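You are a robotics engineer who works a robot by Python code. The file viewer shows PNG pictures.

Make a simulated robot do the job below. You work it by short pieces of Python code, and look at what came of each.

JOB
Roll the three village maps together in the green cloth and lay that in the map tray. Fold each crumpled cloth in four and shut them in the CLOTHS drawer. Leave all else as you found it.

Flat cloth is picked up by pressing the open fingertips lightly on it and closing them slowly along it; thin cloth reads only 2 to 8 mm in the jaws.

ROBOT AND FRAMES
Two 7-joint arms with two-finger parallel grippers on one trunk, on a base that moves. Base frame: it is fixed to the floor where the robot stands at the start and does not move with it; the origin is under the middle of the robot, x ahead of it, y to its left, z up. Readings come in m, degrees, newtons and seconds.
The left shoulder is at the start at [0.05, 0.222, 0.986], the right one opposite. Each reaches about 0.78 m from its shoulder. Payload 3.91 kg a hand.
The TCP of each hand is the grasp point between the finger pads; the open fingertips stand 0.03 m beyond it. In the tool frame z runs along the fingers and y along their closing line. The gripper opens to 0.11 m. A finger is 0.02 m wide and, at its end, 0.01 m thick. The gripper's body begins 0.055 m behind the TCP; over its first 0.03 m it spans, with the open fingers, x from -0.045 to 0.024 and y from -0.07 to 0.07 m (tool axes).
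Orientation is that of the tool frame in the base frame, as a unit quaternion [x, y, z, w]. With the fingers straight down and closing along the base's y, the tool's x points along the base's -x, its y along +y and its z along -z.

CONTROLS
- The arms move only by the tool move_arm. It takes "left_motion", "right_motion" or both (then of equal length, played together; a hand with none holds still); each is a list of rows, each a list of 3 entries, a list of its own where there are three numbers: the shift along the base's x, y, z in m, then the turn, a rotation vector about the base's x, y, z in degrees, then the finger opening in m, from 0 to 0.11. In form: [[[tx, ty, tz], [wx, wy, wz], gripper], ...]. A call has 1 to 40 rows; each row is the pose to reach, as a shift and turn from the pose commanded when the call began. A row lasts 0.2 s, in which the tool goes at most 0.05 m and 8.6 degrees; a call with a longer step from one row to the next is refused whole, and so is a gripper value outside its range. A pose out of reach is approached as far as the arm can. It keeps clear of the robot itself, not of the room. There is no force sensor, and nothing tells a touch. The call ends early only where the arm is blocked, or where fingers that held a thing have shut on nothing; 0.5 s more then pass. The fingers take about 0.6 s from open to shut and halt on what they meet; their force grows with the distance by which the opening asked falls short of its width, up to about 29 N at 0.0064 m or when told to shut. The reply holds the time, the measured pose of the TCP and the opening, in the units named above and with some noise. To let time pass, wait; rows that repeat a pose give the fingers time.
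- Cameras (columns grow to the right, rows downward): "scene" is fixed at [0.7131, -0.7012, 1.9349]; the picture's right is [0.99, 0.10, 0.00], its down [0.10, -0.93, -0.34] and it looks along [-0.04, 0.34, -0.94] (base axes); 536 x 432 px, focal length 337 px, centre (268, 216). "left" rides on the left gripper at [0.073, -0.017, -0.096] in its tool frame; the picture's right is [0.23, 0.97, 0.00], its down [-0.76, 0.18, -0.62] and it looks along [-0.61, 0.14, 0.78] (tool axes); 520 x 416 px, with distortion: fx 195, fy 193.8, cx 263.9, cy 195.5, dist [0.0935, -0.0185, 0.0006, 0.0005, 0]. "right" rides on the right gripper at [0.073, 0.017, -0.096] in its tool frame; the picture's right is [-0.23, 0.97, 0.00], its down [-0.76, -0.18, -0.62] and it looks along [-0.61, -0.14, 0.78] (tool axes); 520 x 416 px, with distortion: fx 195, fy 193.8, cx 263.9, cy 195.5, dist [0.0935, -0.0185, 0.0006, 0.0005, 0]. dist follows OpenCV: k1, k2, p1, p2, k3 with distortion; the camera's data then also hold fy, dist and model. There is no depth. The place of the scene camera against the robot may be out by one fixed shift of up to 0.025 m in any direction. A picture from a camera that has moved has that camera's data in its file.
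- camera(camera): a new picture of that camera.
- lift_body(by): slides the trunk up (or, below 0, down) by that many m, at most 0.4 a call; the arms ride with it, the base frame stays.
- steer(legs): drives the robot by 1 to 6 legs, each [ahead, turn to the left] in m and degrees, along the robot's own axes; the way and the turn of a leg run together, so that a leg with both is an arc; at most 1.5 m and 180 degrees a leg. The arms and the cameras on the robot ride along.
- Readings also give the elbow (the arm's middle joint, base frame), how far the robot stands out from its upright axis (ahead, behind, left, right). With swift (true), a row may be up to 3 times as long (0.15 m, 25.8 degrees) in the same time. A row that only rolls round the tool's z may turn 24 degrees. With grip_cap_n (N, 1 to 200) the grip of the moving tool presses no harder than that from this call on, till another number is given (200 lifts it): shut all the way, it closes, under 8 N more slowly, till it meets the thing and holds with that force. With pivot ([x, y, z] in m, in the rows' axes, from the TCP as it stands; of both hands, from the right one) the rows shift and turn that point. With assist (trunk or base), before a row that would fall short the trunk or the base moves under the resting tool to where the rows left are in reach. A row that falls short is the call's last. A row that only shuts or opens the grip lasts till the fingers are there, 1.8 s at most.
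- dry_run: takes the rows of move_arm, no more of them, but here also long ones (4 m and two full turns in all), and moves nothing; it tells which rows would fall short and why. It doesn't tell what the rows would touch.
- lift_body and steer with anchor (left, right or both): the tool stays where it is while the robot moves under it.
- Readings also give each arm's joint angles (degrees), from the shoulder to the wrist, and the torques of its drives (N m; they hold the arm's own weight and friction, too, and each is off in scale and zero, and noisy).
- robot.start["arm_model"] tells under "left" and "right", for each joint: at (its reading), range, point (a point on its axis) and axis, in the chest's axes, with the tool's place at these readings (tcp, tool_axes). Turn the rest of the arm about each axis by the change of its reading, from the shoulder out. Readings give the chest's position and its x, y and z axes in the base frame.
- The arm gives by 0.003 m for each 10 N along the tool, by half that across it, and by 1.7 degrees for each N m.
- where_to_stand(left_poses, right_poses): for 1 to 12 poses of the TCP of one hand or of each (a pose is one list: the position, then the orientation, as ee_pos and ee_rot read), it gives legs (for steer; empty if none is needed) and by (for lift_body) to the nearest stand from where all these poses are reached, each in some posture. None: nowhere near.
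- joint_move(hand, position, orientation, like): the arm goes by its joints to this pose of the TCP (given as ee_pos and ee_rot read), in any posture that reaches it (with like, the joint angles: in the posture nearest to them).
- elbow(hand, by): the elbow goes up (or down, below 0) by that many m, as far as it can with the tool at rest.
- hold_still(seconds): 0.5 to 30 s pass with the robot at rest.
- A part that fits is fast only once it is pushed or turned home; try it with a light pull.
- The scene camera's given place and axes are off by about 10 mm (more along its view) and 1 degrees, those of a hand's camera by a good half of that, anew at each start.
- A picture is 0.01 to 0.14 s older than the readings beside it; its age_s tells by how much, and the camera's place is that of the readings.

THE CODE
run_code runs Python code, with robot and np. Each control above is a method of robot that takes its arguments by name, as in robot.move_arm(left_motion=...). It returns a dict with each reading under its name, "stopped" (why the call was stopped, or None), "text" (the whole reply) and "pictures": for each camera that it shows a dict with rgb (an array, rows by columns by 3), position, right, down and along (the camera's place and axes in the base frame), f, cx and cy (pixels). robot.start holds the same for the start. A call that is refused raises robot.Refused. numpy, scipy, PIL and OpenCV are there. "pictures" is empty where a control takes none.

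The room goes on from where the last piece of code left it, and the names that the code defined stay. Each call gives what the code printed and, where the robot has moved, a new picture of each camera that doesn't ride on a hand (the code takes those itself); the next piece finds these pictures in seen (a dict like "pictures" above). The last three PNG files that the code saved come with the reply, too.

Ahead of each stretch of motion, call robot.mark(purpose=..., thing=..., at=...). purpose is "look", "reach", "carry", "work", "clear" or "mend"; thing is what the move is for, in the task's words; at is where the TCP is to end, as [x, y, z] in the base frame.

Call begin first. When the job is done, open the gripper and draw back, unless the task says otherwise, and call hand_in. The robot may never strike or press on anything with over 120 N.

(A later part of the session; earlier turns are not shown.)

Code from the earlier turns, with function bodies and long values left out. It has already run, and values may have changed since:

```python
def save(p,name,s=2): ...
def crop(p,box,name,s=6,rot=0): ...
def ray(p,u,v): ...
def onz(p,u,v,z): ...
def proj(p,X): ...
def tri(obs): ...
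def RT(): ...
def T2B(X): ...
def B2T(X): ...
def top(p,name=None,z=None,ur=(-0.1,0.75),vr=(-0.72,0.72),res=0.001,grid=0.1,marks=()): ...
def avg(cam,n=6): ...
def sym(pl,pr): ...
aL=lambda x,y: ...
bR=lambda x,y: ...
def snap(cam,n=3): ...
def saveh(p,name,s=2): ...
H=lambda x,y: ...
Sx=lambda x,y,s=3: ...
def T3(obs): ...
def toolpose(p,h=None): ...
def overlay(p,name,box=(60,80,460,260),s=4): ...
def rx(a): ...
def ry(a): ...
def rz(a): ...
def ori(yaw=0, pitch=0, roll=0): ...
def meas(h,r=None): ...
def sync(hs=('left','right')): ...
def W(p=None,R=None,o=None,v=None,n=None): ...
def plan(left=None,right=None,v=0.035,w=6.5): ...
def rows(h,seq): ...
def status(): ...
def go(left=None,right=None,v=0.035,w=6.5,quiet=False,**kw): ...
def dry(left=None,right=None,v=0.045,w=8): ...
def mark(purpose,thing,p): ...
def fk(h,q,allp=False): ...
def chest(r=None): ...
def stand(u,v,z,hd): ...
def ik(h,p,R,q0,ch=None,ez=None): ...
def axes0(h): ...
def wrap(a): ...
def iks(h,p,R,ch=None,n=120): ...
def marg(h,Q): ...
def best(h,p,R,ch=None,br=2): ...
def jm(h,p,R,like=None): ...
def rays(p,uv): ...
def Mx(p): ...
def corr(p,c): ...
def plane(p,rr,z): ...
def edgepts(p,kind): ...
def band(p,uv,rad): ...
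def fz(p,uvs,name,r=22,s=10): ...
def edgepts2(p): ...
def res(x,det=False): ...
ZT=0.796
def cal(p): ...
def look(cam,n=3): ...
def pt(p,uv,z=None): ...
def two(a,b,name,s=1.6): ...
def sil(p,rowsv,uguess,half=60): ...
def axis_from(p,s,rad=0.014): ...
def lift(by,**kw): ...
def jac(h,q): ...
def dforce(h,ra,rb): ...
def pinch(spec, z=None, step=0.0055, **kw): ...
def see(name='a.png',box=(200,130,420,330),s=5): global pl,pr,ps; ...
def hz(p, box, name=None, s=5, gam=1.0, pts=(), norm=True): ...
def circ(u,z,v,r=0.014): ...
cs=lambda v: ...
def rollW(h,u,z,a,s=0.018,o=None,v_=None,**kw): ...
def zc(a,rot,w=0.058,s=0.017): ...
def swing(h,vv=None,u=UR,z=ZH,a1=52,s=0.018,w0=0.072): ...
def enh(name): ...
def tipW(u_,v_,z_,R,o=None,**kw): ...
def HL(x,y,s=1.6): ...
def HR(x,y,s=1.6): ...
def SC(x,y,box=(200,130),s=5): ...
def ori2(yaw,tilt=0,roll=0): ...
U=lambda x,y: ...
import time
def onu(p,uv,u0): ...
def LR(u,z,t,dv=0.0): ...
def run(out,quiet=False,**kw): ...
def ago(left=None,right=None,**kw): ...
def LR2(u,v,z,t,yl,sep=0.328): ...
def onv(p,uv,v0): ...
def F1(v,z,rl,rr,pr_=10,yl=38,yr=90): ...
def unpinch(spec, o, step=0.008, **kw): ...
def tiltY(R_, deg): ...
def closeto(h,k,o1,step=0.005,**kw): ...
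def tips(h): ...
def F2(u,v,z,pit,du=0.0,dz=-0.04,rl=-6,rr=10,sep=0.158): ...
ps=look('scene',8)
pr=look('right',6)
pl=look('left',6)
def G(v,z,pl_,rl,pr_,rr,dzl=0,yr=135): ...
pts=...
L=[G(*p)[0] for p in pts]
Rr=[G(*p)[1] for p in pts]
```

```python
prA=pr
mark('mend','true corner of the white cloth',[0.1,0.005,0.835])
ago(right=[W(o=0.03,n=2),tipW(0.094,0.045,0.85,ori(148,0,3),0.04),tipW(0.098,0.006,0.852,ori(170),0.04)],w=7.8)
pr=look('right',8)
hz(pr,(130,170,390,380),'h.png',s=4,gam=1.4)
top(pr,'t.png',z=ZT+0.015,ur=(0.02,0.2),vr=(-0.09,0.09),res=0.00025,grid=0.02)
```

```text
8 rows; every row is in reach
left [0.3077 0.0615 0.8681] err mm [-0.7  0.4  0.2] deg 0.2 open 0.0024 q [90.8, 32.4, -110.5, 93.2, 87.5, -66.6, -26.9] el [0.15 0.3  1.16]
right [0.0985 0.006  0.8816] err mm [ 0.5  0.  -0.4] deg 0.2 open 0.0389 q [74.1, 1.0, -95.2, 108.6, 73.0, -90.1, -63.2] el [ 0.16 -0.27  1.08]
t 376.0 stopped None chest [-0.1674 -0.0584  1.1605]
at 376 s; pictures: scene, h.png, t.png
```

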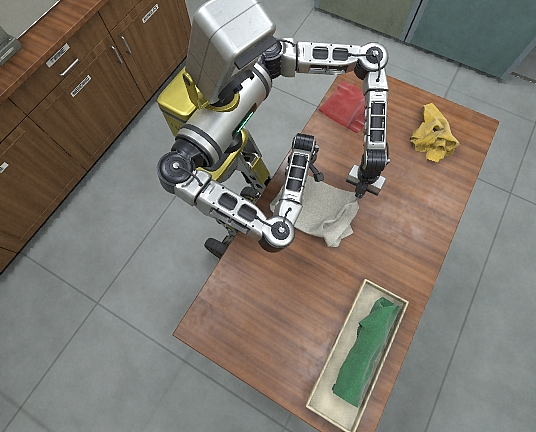

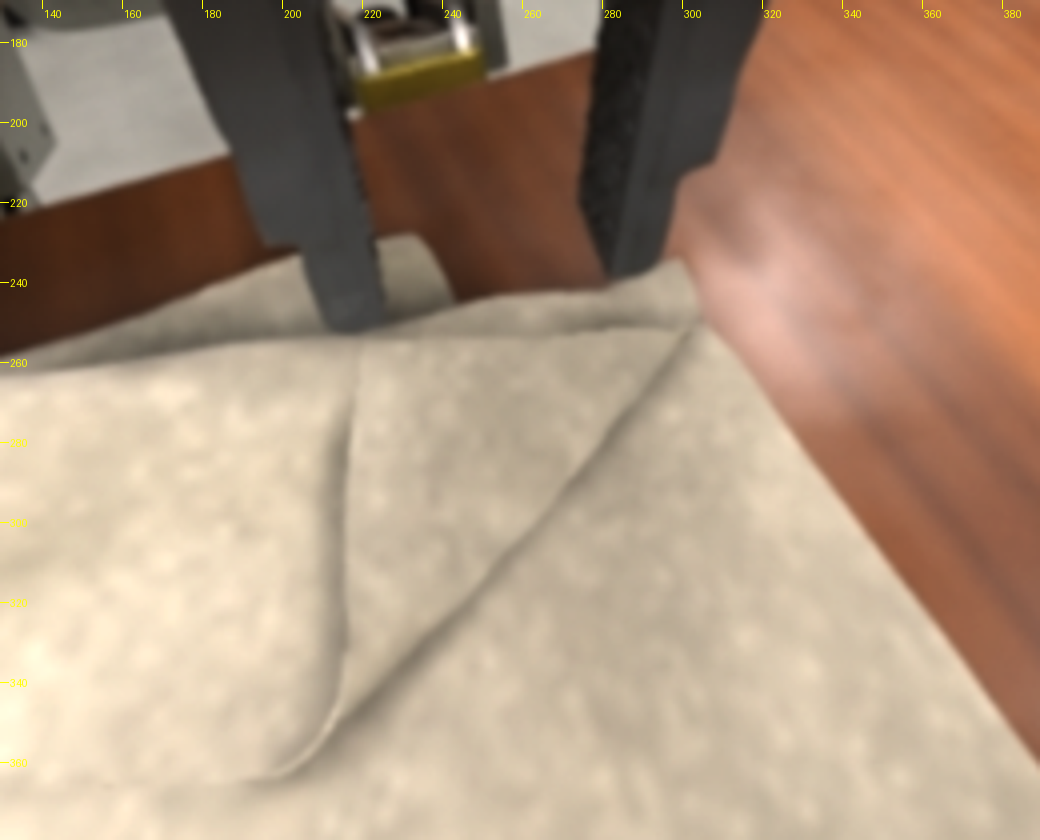

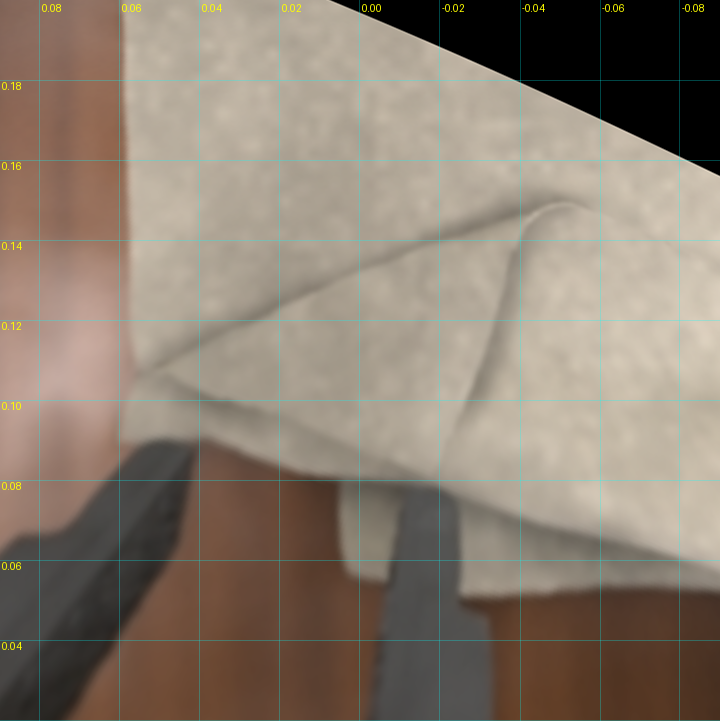

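```python
import time
status()
```

```text
left [0.3077 0.0615 0.8681] err mm [-0.7  0.4  0.2] deg 0.2 open 0.0024 q [90.8, 32.4, -110.5, 93.2, 87.5, -66.6, -26.9] el [0.15 0.3  1.16]
right [0.0985 0.006  0.8816] err mm [ 0.5  0.  -0.4] deg 0.2 open 0.0389 q [74.1, 1.0, -95.2, 108.6, 73.0, -90.1, -63.2] el [ 0.16 -0.27  1.08]
t 376.0 stopped None chest [-0.1674 -0.0584  1.1605]
at 376 s; pictures: none, as the robot has not moved
```

```python
see(box=(200,130,420,330))
top(pr,'t.png',z=0.811,ur=(0.0,0.25),vr=(-0.16,0.12),res=0.00035,grid=0.02,marks=[(0.081,-0.020),(0.105,0.05),(0.098,0.006)]);
```

```text
at 376 s; pictures: a.png, s.png, t.png
```

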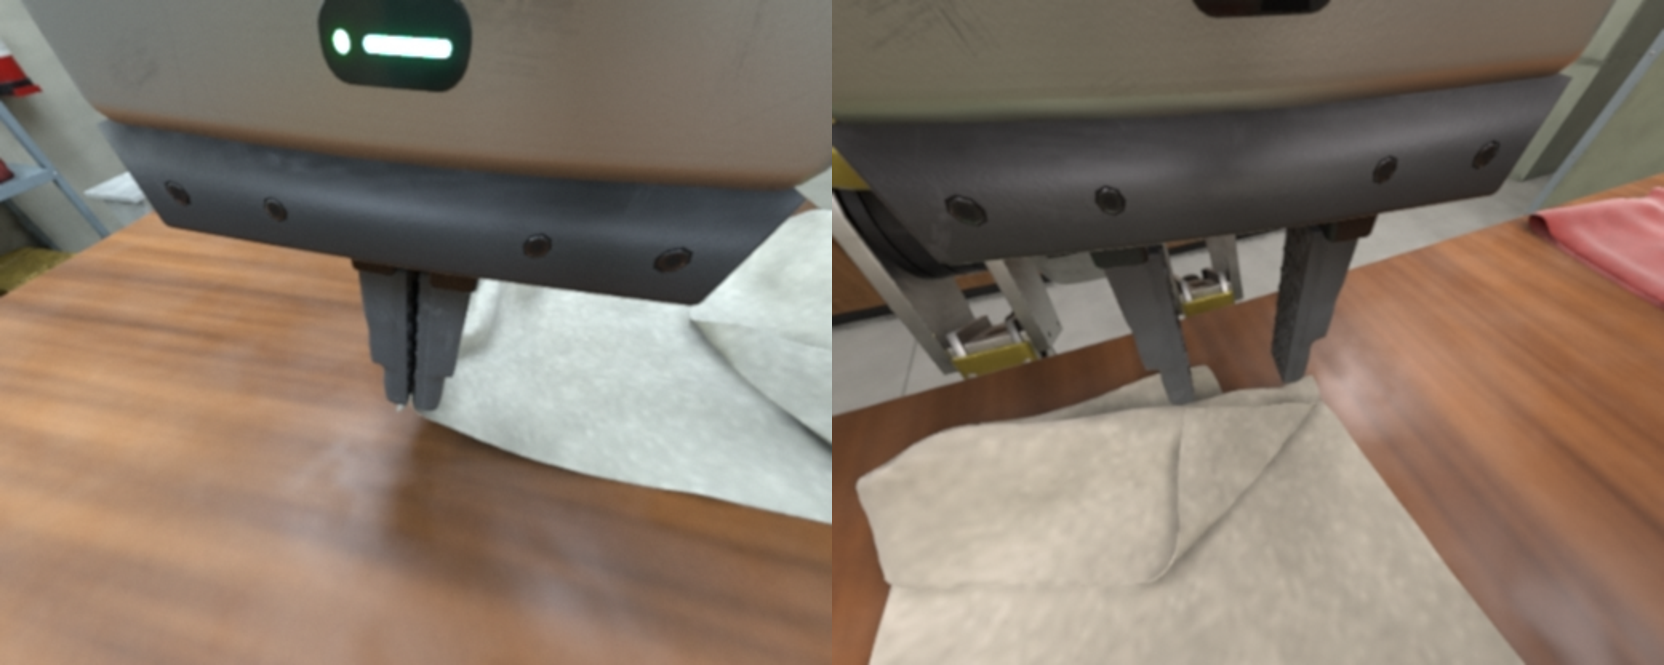

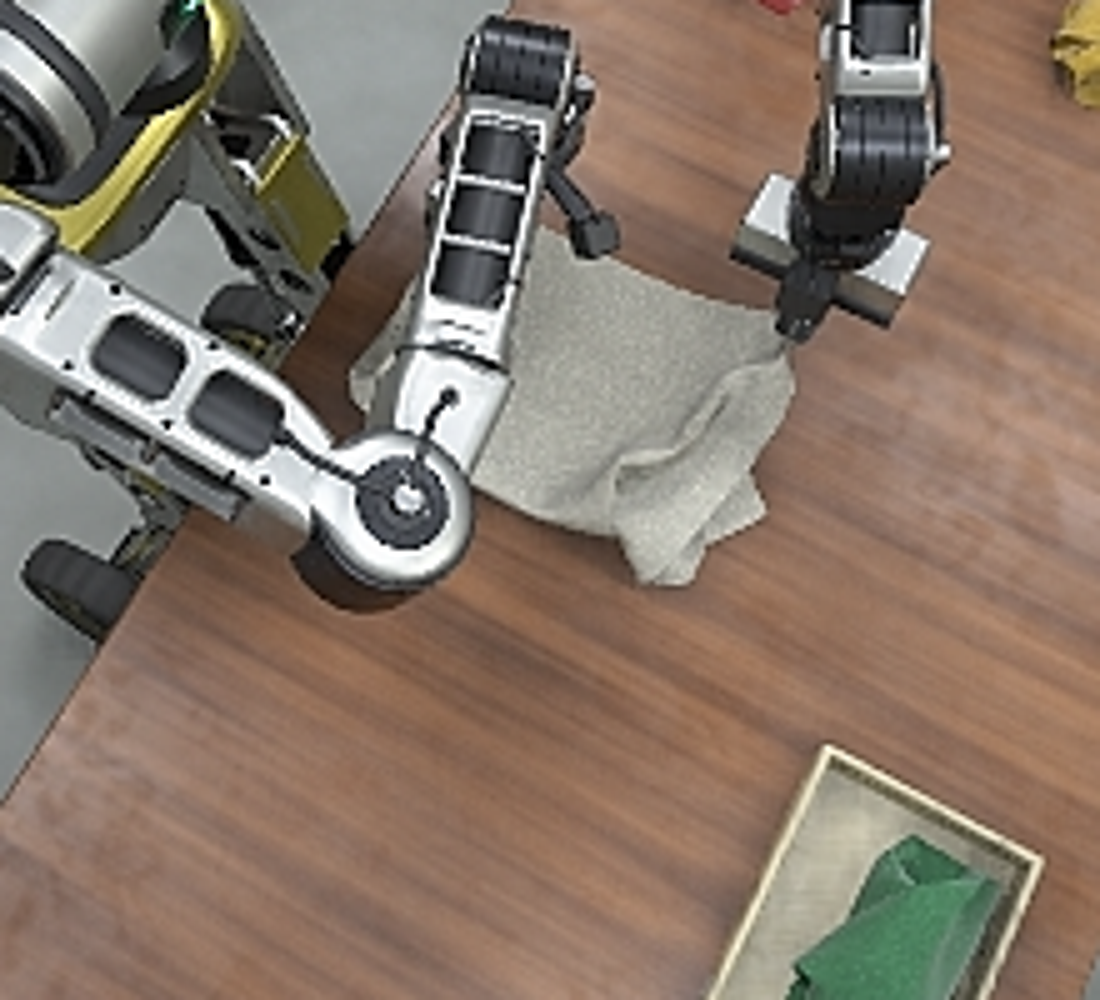

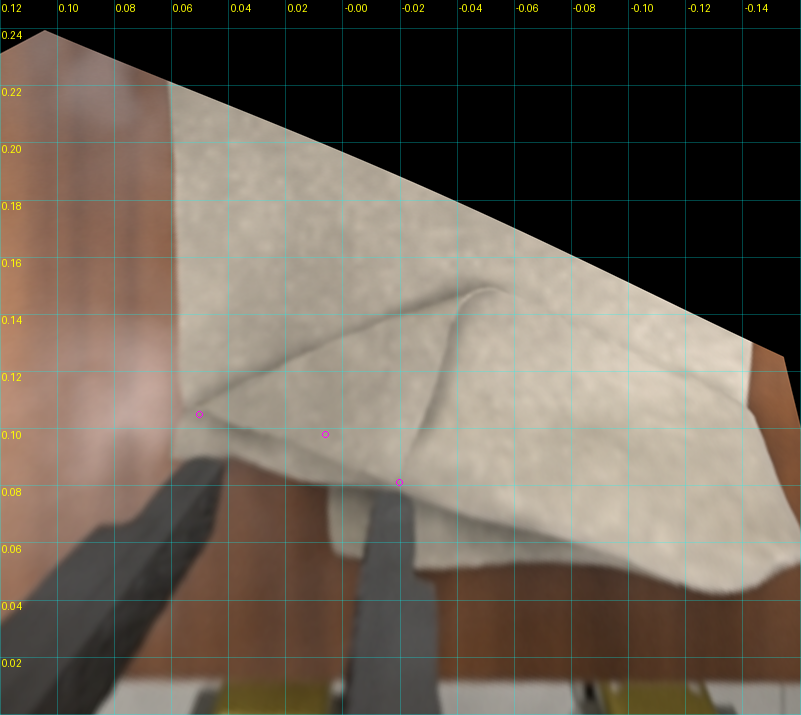

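```python
Rr=ori(164)
mark('reach','white cloth corner',(0.0985,0.008,0.8315))
ago(right=[tipW(0.0985,0.008,0.822,Rr,0.04),tipW(0.0985,0.008,0.8015,Rr,0.04,v=0.012)])
tips('right'); see(box=None)
```

```text
3 rows; every row is in reach
left [0.3076 0.0613 0.8685] err mm [-0.9  0.2  0.6] deg 0.2 open 0.0024 q [90.8, 32.4, -110.5, 93.2, 87.5, -66.6, -26.9] el [0.15 0.3  1.16]
right [0.0987 0.008  0.8329] err mm [ 0.2 -0.   1.4] deg 0.3 open 0.0389 q [69.0, 0.7, -99.9, 104.4, 67.0, -86.0, -59.1] el [ 0.15 -0.27  1.05]
t 377.0 stopped None chest [-0.1679 -0.0585  1.1607]
right tilt deg (+y finger lower) -0.03 tilt x -0.25 +y tip [ 0.0924 -0.0146  0.8029] -y tip [0.1053 0.0305 0.8029]
at 377 s; pictures: scene, a.png
```

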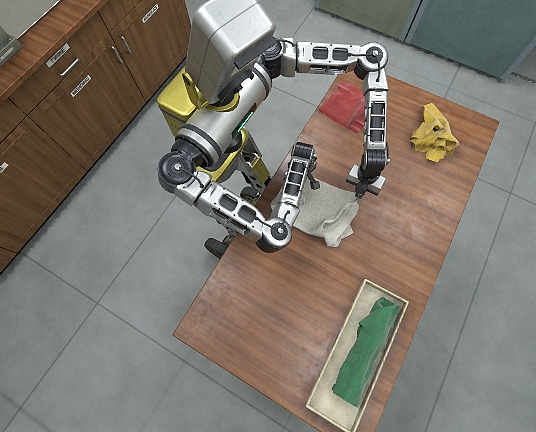

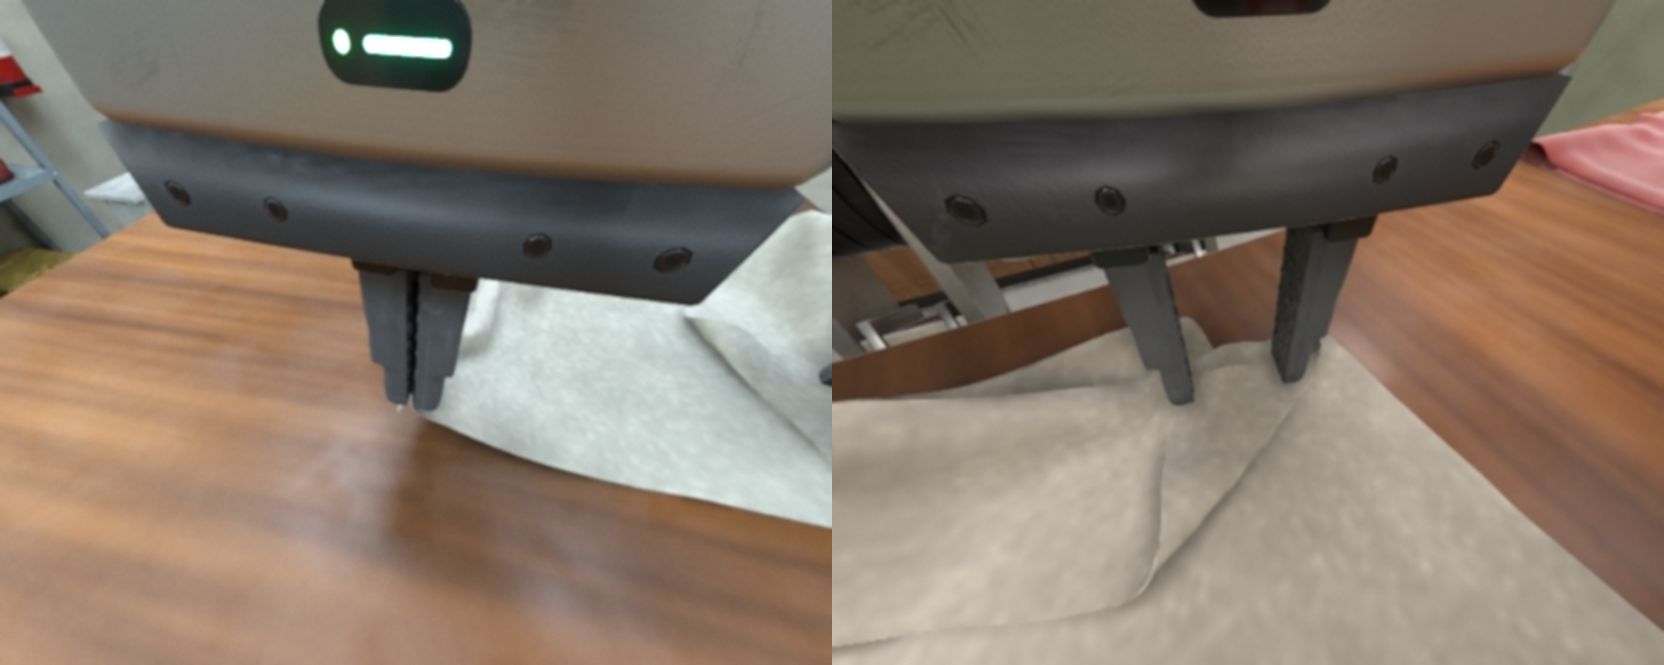

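```python
pinch({'right':0},step=0.005)
see(box=None)
hz(pr,(190,170,360,330),'z.png',s=6);
```

```text
left [0.3076 0.0613 0.8684] err mm [-0.9  0.2  0.5] deg 0.2 open 0.0024 q [90.8, 32.4, -110.5, 93.2, 87.5, -66.6, -26.9] el [0.15 0.3  1.16]
right [0.0987 0.008  0.8329] err mm [ 0.2 -0.   1.4] deg 0.3 open 0.0041 q [69.1, 0.6, -100.0, 104.4, 67.0, -86.1, -59.4] el [ 0.15 -0.27  1.05]
t 384.4 stopped None chest [-0.1678 -0.0585  1.1606]
at 384 s; pictures: scene, a.png, z.png
```

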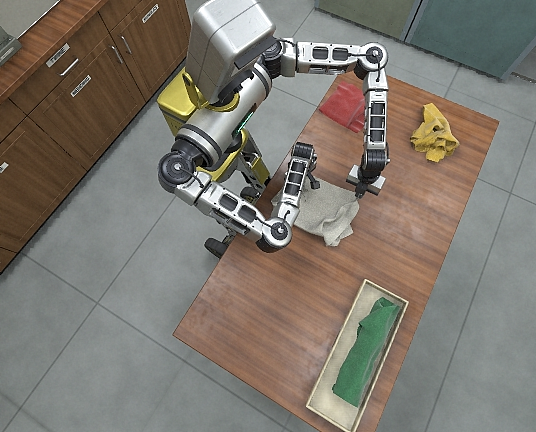

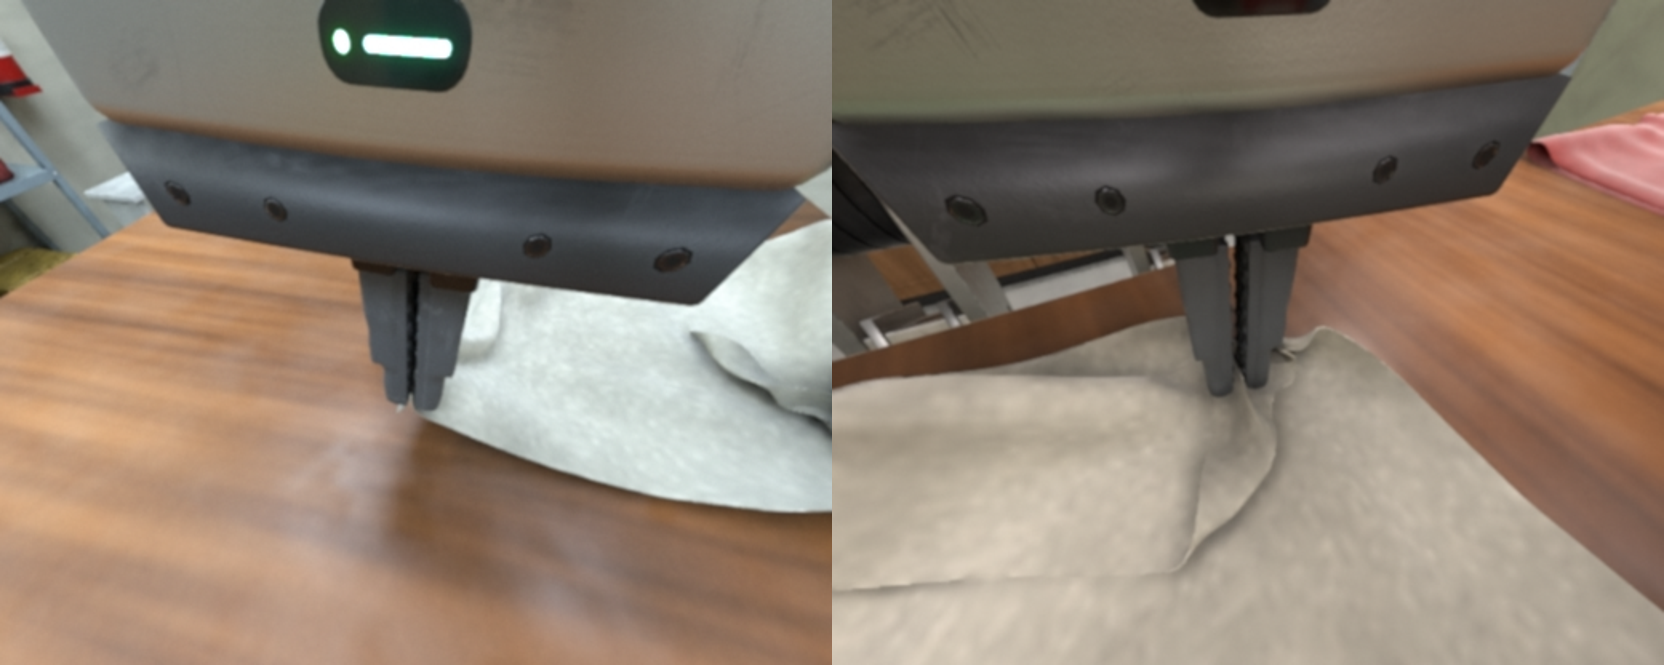

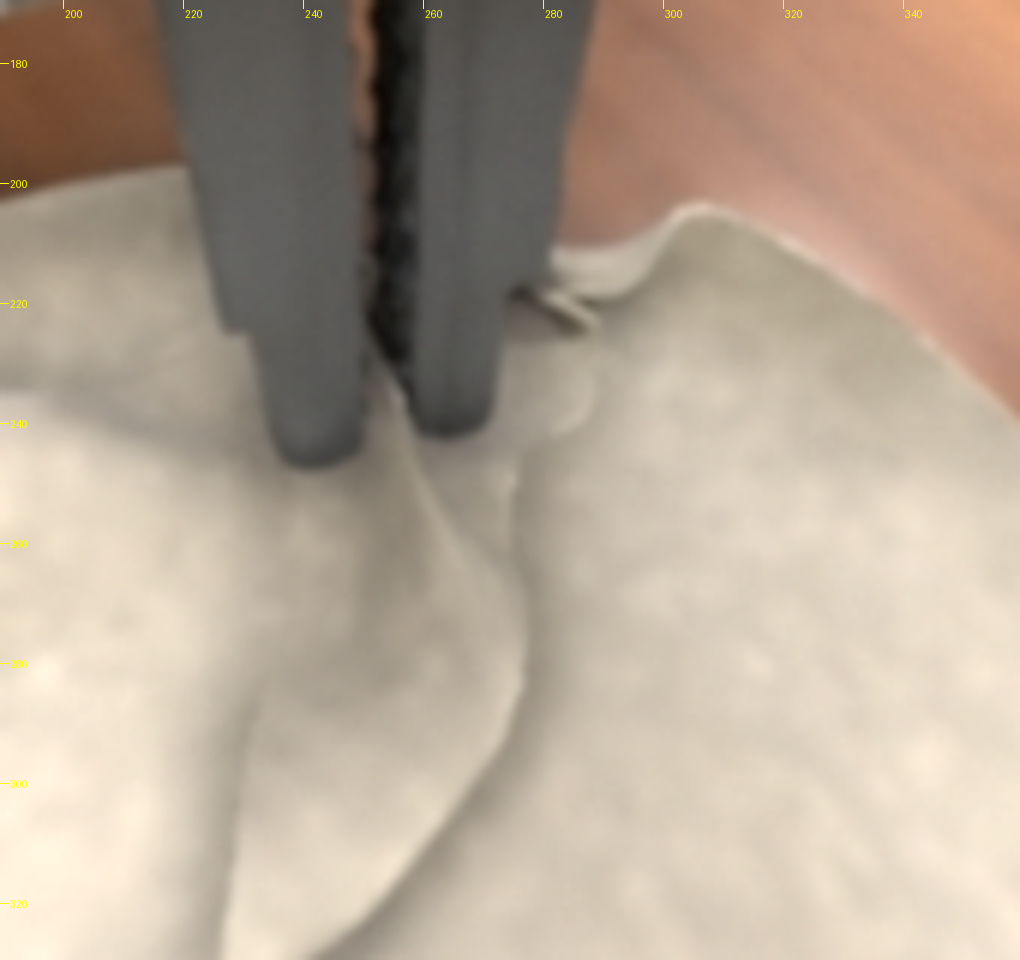

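```python
mark('work','white cloth',(0.09,0.03,0.91))
ago(right=[tipW(0.097,0.012,0.825,ori(160),0.0,v=0.02),tipW(0.085,0.03,0.875,ori(135,0,8),0.0)],
    left=[W(n=2),tipW(0.308,0.058,0.875,ori(-90,3,-2),0.0)])
see(box=(240,150,400,290),s=7)
```

```text
7 rows; every row is in reach
left [0.3061 0.0596 0.9052] err mm [-0.3  0.6  0.3] deg 0.2 open 0.0024 q [93.9, 33.4, -108.8, 95.3, 89.8, -69.9, -26.6] el [0.15 0.3  1.18]
right [0.0852 0.0259 0.9039] err mm [ 0.2  0.  -0.8] deg 0.3 open 0.0041 q [69.5, 1.7, -89.9, 112.7, 68.1, -89.7, -26.9] el [ 0.16 -0.28  1.06]
t 386.2 stopped None chest [-0.1675 -0.0584  1.1667]
at 386 s; pictures: scene, a.png, s.png
```

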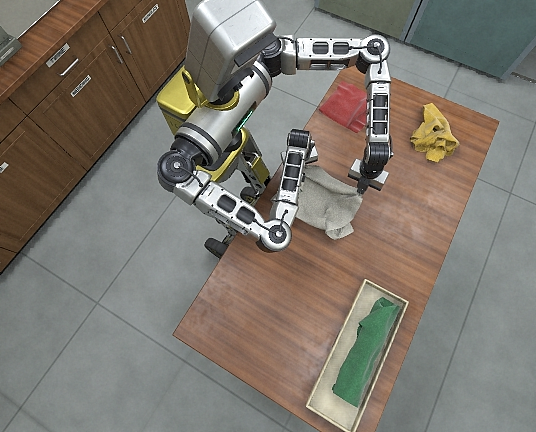

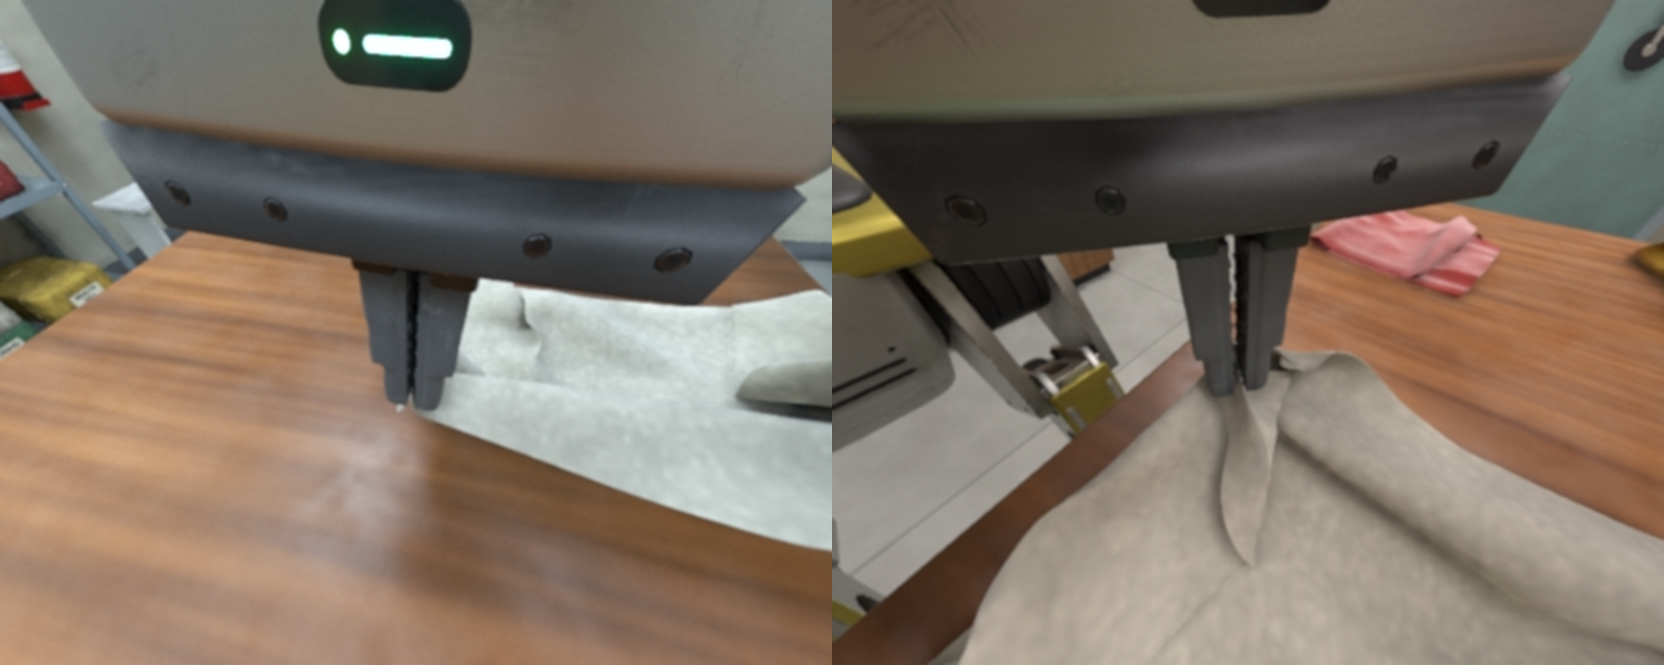

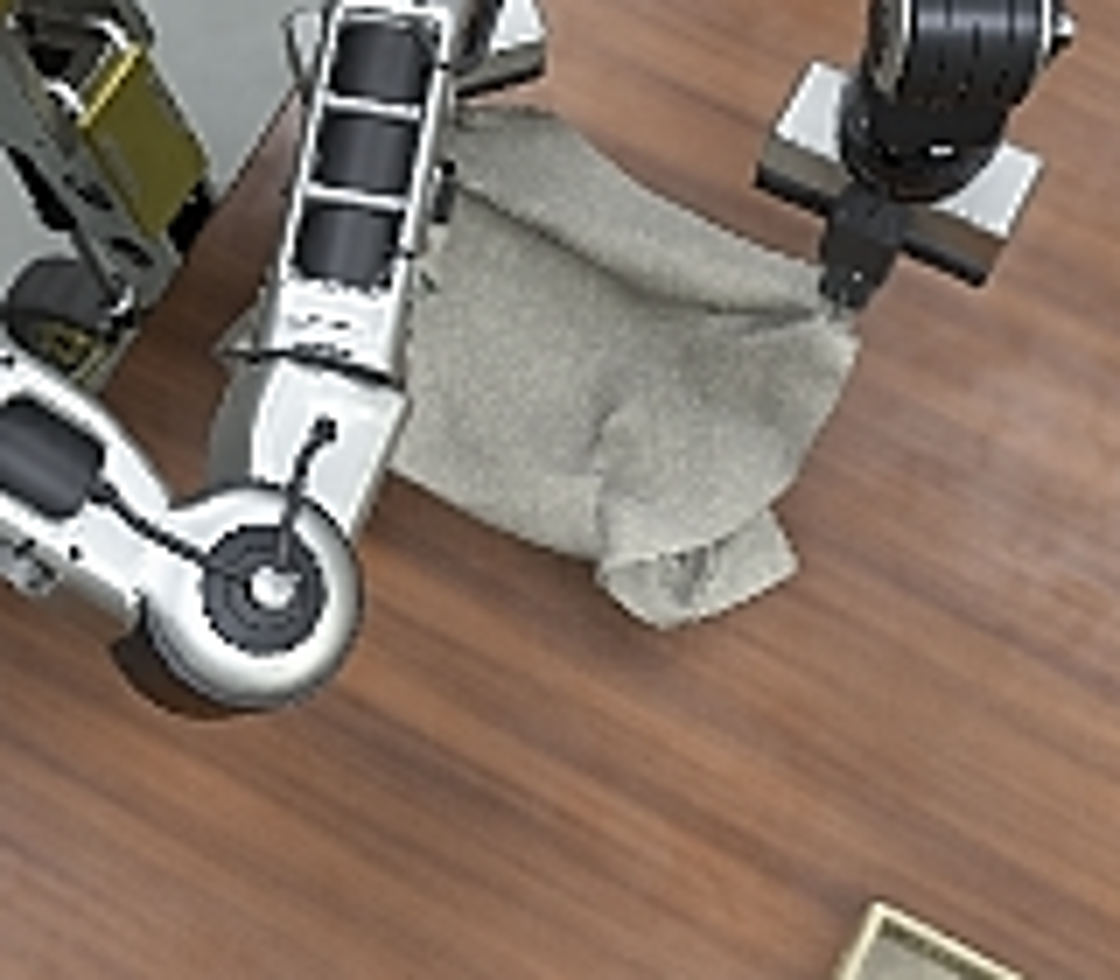

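```python
mark('mend','white cloth corner',(0.125,0.05,0.832))
Rr=ori(155)
ago(right=[tipW(0.105,0.048,0.845,ori(146,0,3),0.0),tipW(0.125,0.052,0.812,Rr,0.0),tipW(0.125,0.052,0.8022,Rr,0.0,v=0.012)],
    left=[tipW(0.325,0.08,0.855,ori(-90,3,-2),0.0),tipW(0.34,0.09,0.83,ori(-90,3,-2),0.0),W()])
unpinch({'right':0},{'right':0.04},step=0.008)
tips('right'); see(box=(240,150,400,290),s=7)
hz(pr,(150,150,400,380),'z.png',s=4);
```

```text
4 rows; every row is in reach
left [0.3377 0.0913 0.8604] err mm [-0.8  0.2  0.5] deg 0.2 open 0.0024 q [88.0, 33.5, -109.3, 85.1, 88.6, -66.0, -35.9] el [0.15 0.3  1.15]
right [0.1256 0.0517 0.8323] err mm [ 0.6 -0.3  0.1] deg 0.3 open 0.0041 q [68.3, -7.0, -98.5, 90.4, 68.2, -84.9, -56.9] el [ 0.15 -0.23  1.06]
t 387.8 stopped None chest [-0.1677 -0.0585  1.1668]
left [0.3377 0.0914 0.8605] err mm [-0.7  0.3  0.6] deg 0.2 open 0.0024 q [88.0, 33.5, -109.3, 85.2, 88.6, -66.0, -35.9] el [0.15 0.3  1.15]
right [0.1253 0.0519 0.8323] err mm [ 0.3 -0.1  0.1] deg 0.2 open 0.0398 q [68.2, -7.0, -98.5, 90.6, 68.0, -84.8, -56.5] el [ 0.15 -0.23  1.06]
t 389.4 stopped None chest [-0.1676 -0.0583  1.1668]
right tilt deg (+y finger lower) 0.15 tilt x -0.06 +y tip [0.1152 0.0303 0.8022] -y tip [0.1354 0.0737 0.8024]
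at 389 s; pictures: scene, a.png, s.png, z.png
```

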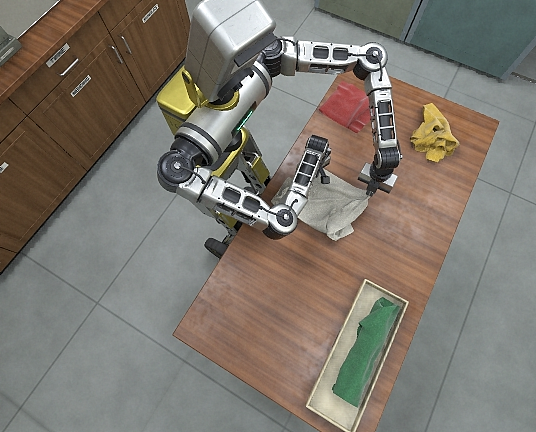

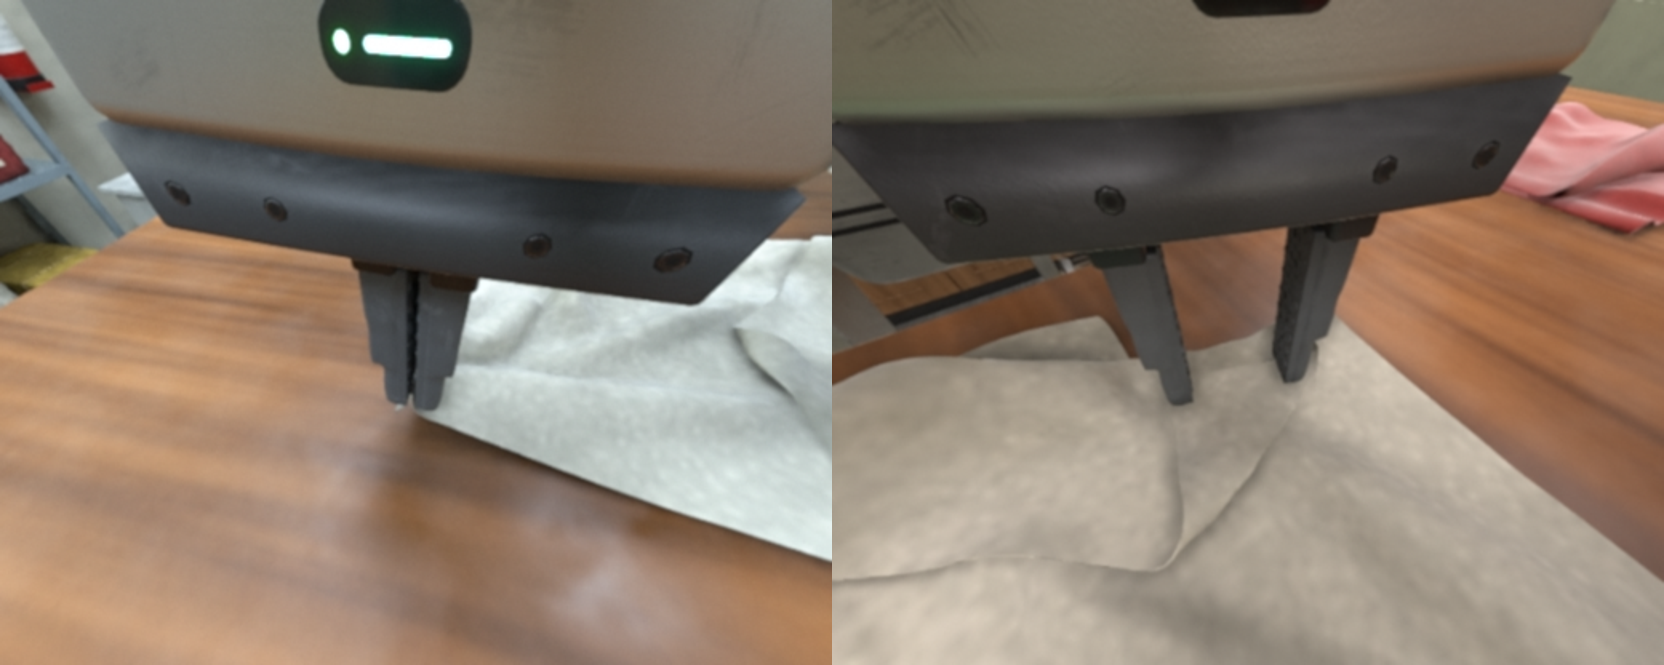

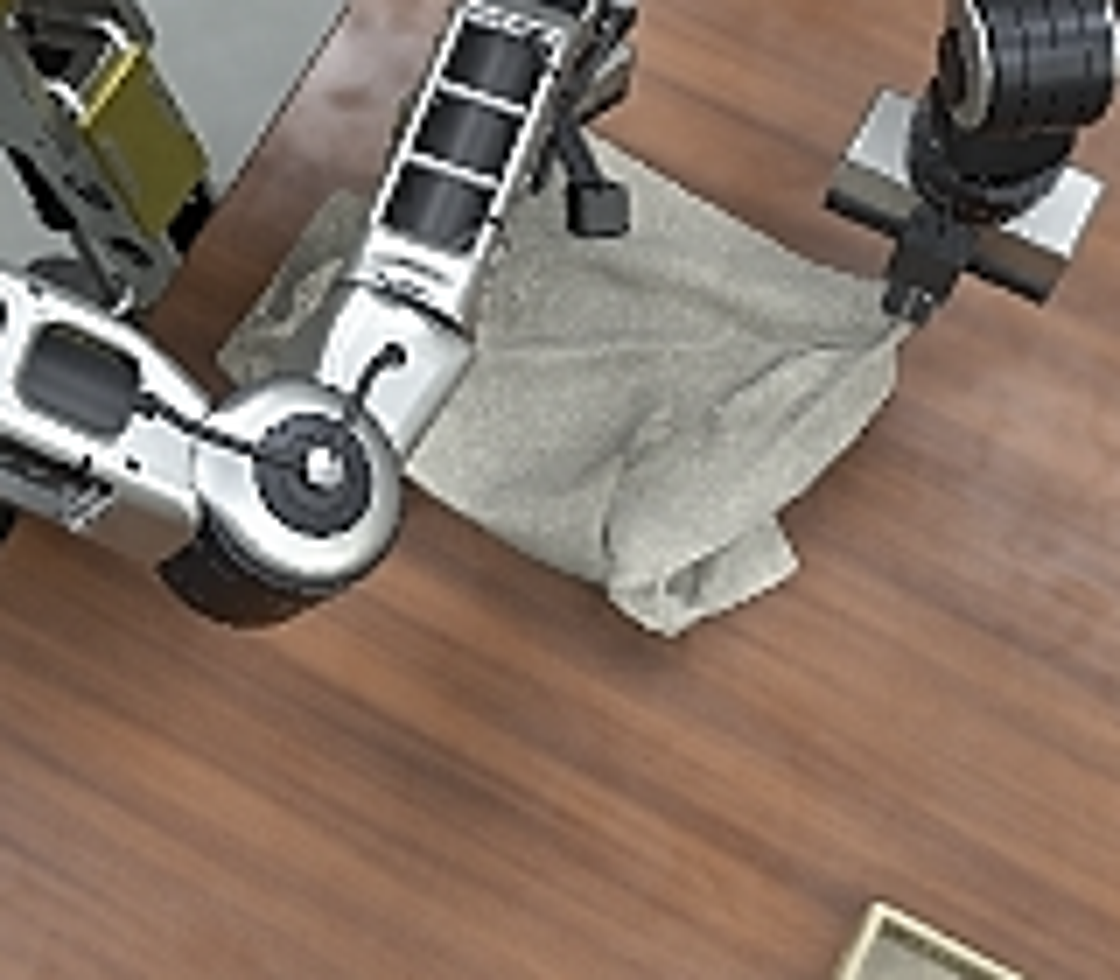

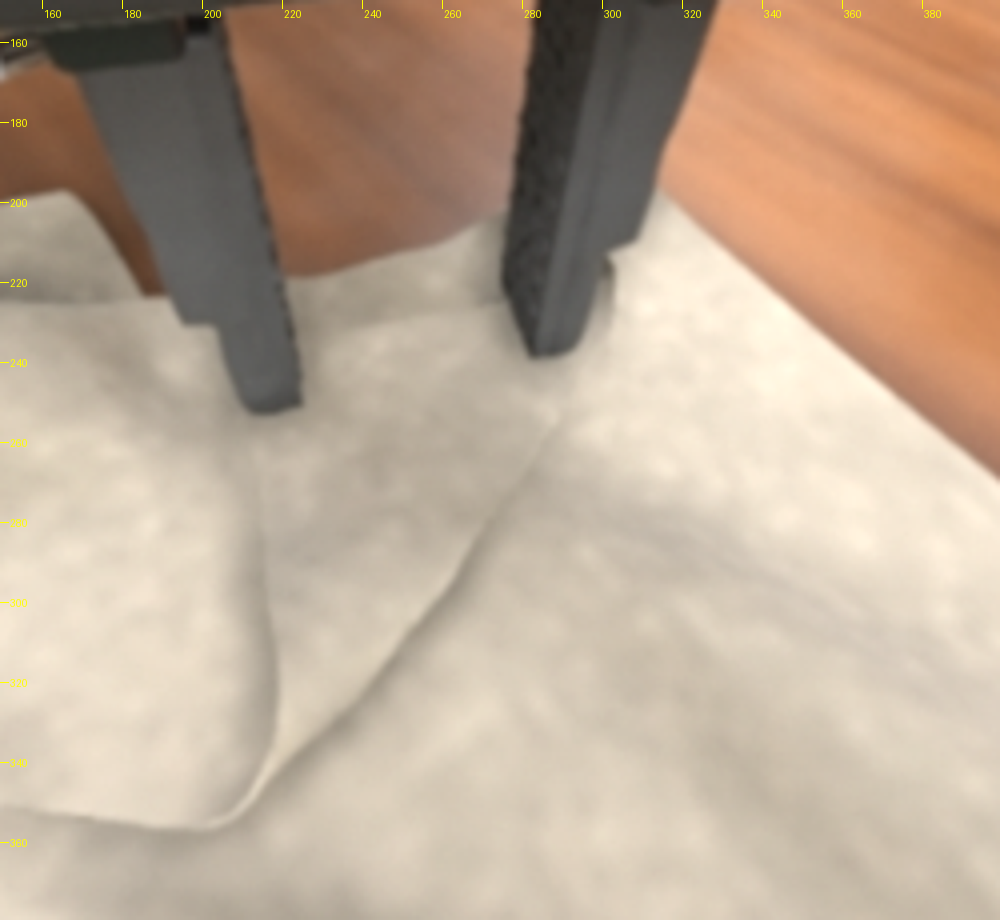

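```python
mark('mend','white cloth corner',(0.1,0.066,0.832))
ago(right=[tipW(0.125,0.052,0.8016,ori(155),0.04),tipW(0.102,0.066,0.8012,ori(125),0.04,v=0.008)],
    left=[W(),tipW(0.355,0.092,0.82,ori(-90,3,-2),0.0)])
tips('right'); see(box=(240,150,400,290),s=7)
hz(pr,(150,150,400,380),'z.png',s=4);
```

```text
6 rows; every row is in reach
left [0.3524 0.0938 0.8498] err mm [-1.   0.8 -0.1] deg 0.1 open 0.0024 q [86.1, 31.6, -108.7, 79.7, 89.4, -65.5, -39.5] el [0.16 0.29 1.14]
right [0.1023 0.0659 0.8321] err mm [ 0.3 -0.1  0.9] deg 0.5 open 0.0403 q [63.6, -9.7, -96.3, 91.0, 63.6, -89.2, -24.3] el [ 0.14 -0.22  1.04]
t 391.1 stopped None chest [-0.1676 -0.0584  1.1667]
right tilt deg (+y finger lower) 0.29 tilt x -0.36 +y tip [0.0828 0.052  0.802 ] -y tip [0.1224 0.0797 0.8022]
at 391 s; pictures: scene, a.png, s.png, z.png
```

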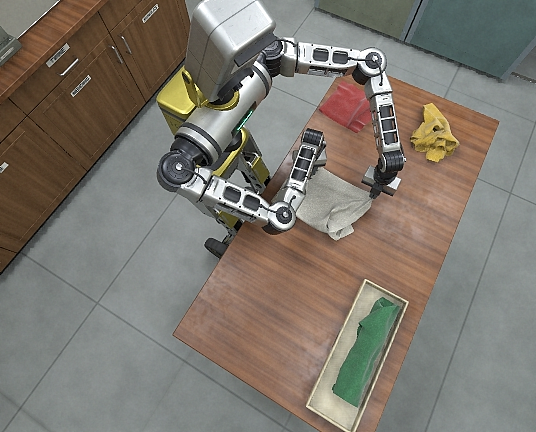

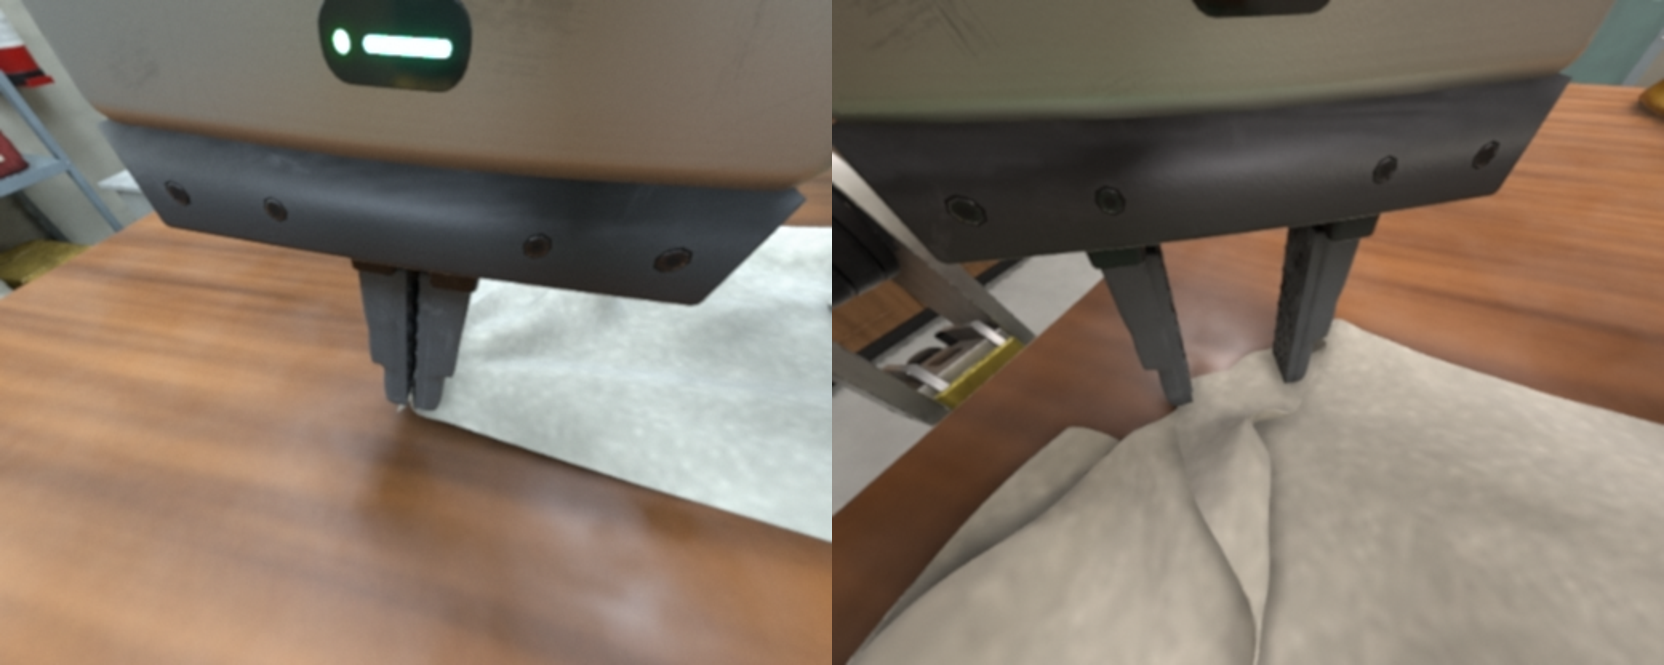

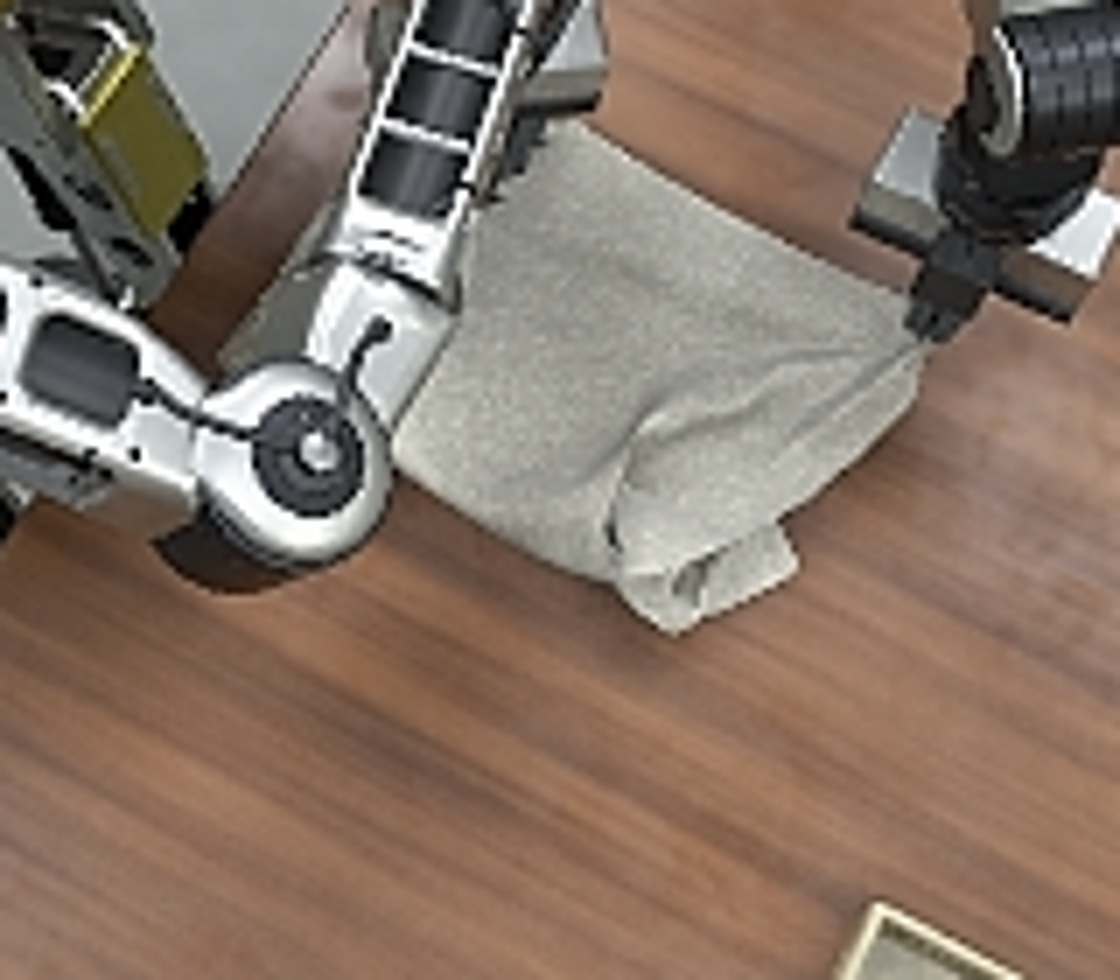

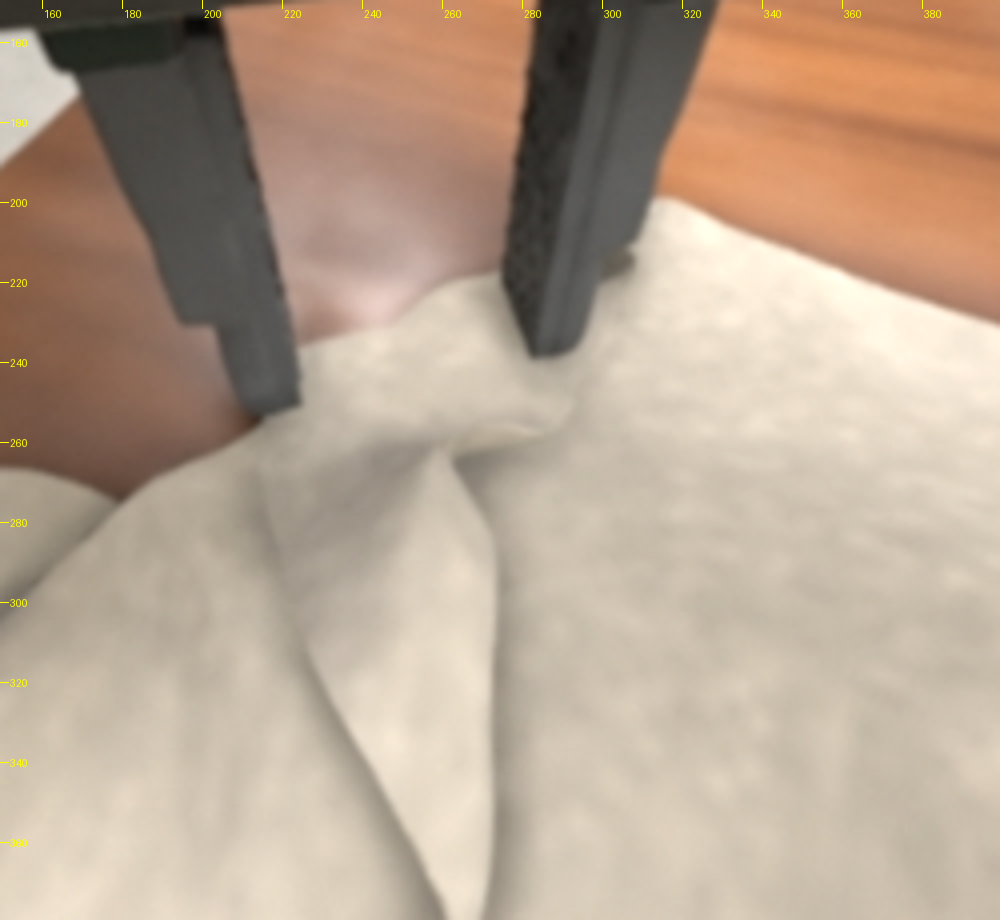

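```python
mark('mend','white cloth corner',(0.09,0.085,0.831))
ago(right=[tipW(0.089,0.086,0.8005,ori(97),0.04,v=0.005)],
    left=[tipW(0.374,0.095,0.815,ori(-90,3,-2),0.0)])
tips('right'); see(box=(240,150,400,290),s=7)
hz(pr,(150,150,400,380),'z.png',s=4);
```

```text
5 rows; every row is in reach
left [0.3711 0.0964 0.8451] err mm [-1.4  0.3  0.2] deg 0.2 open 0.0024 q [84.6, 29.2, -107.7, 73.0, 90.7, -65.7, -43.9] el [0.16 0.28 1.14]
right [0.09   0.0859 0.8317] err mm [ 1.  -0.1  1.2] deg 0.6 open 0.0398 q [59.8, -13.4, -94.6, 88.0, 60.1, -91.8, 3.3] el [ 0.12 -0.2   1.02]
t 392.7 stopped None chest [-0.1678 -0.0585  1.1674]
right tilt deg (+y finger lower) 0.50 tilt x -0.10 +y tip [0.0666 0.0829 0.8015] -y tip [0.114  0.0889 0.8019]
at 393 s; pictures: scene, a.png, s.png, z.png
```

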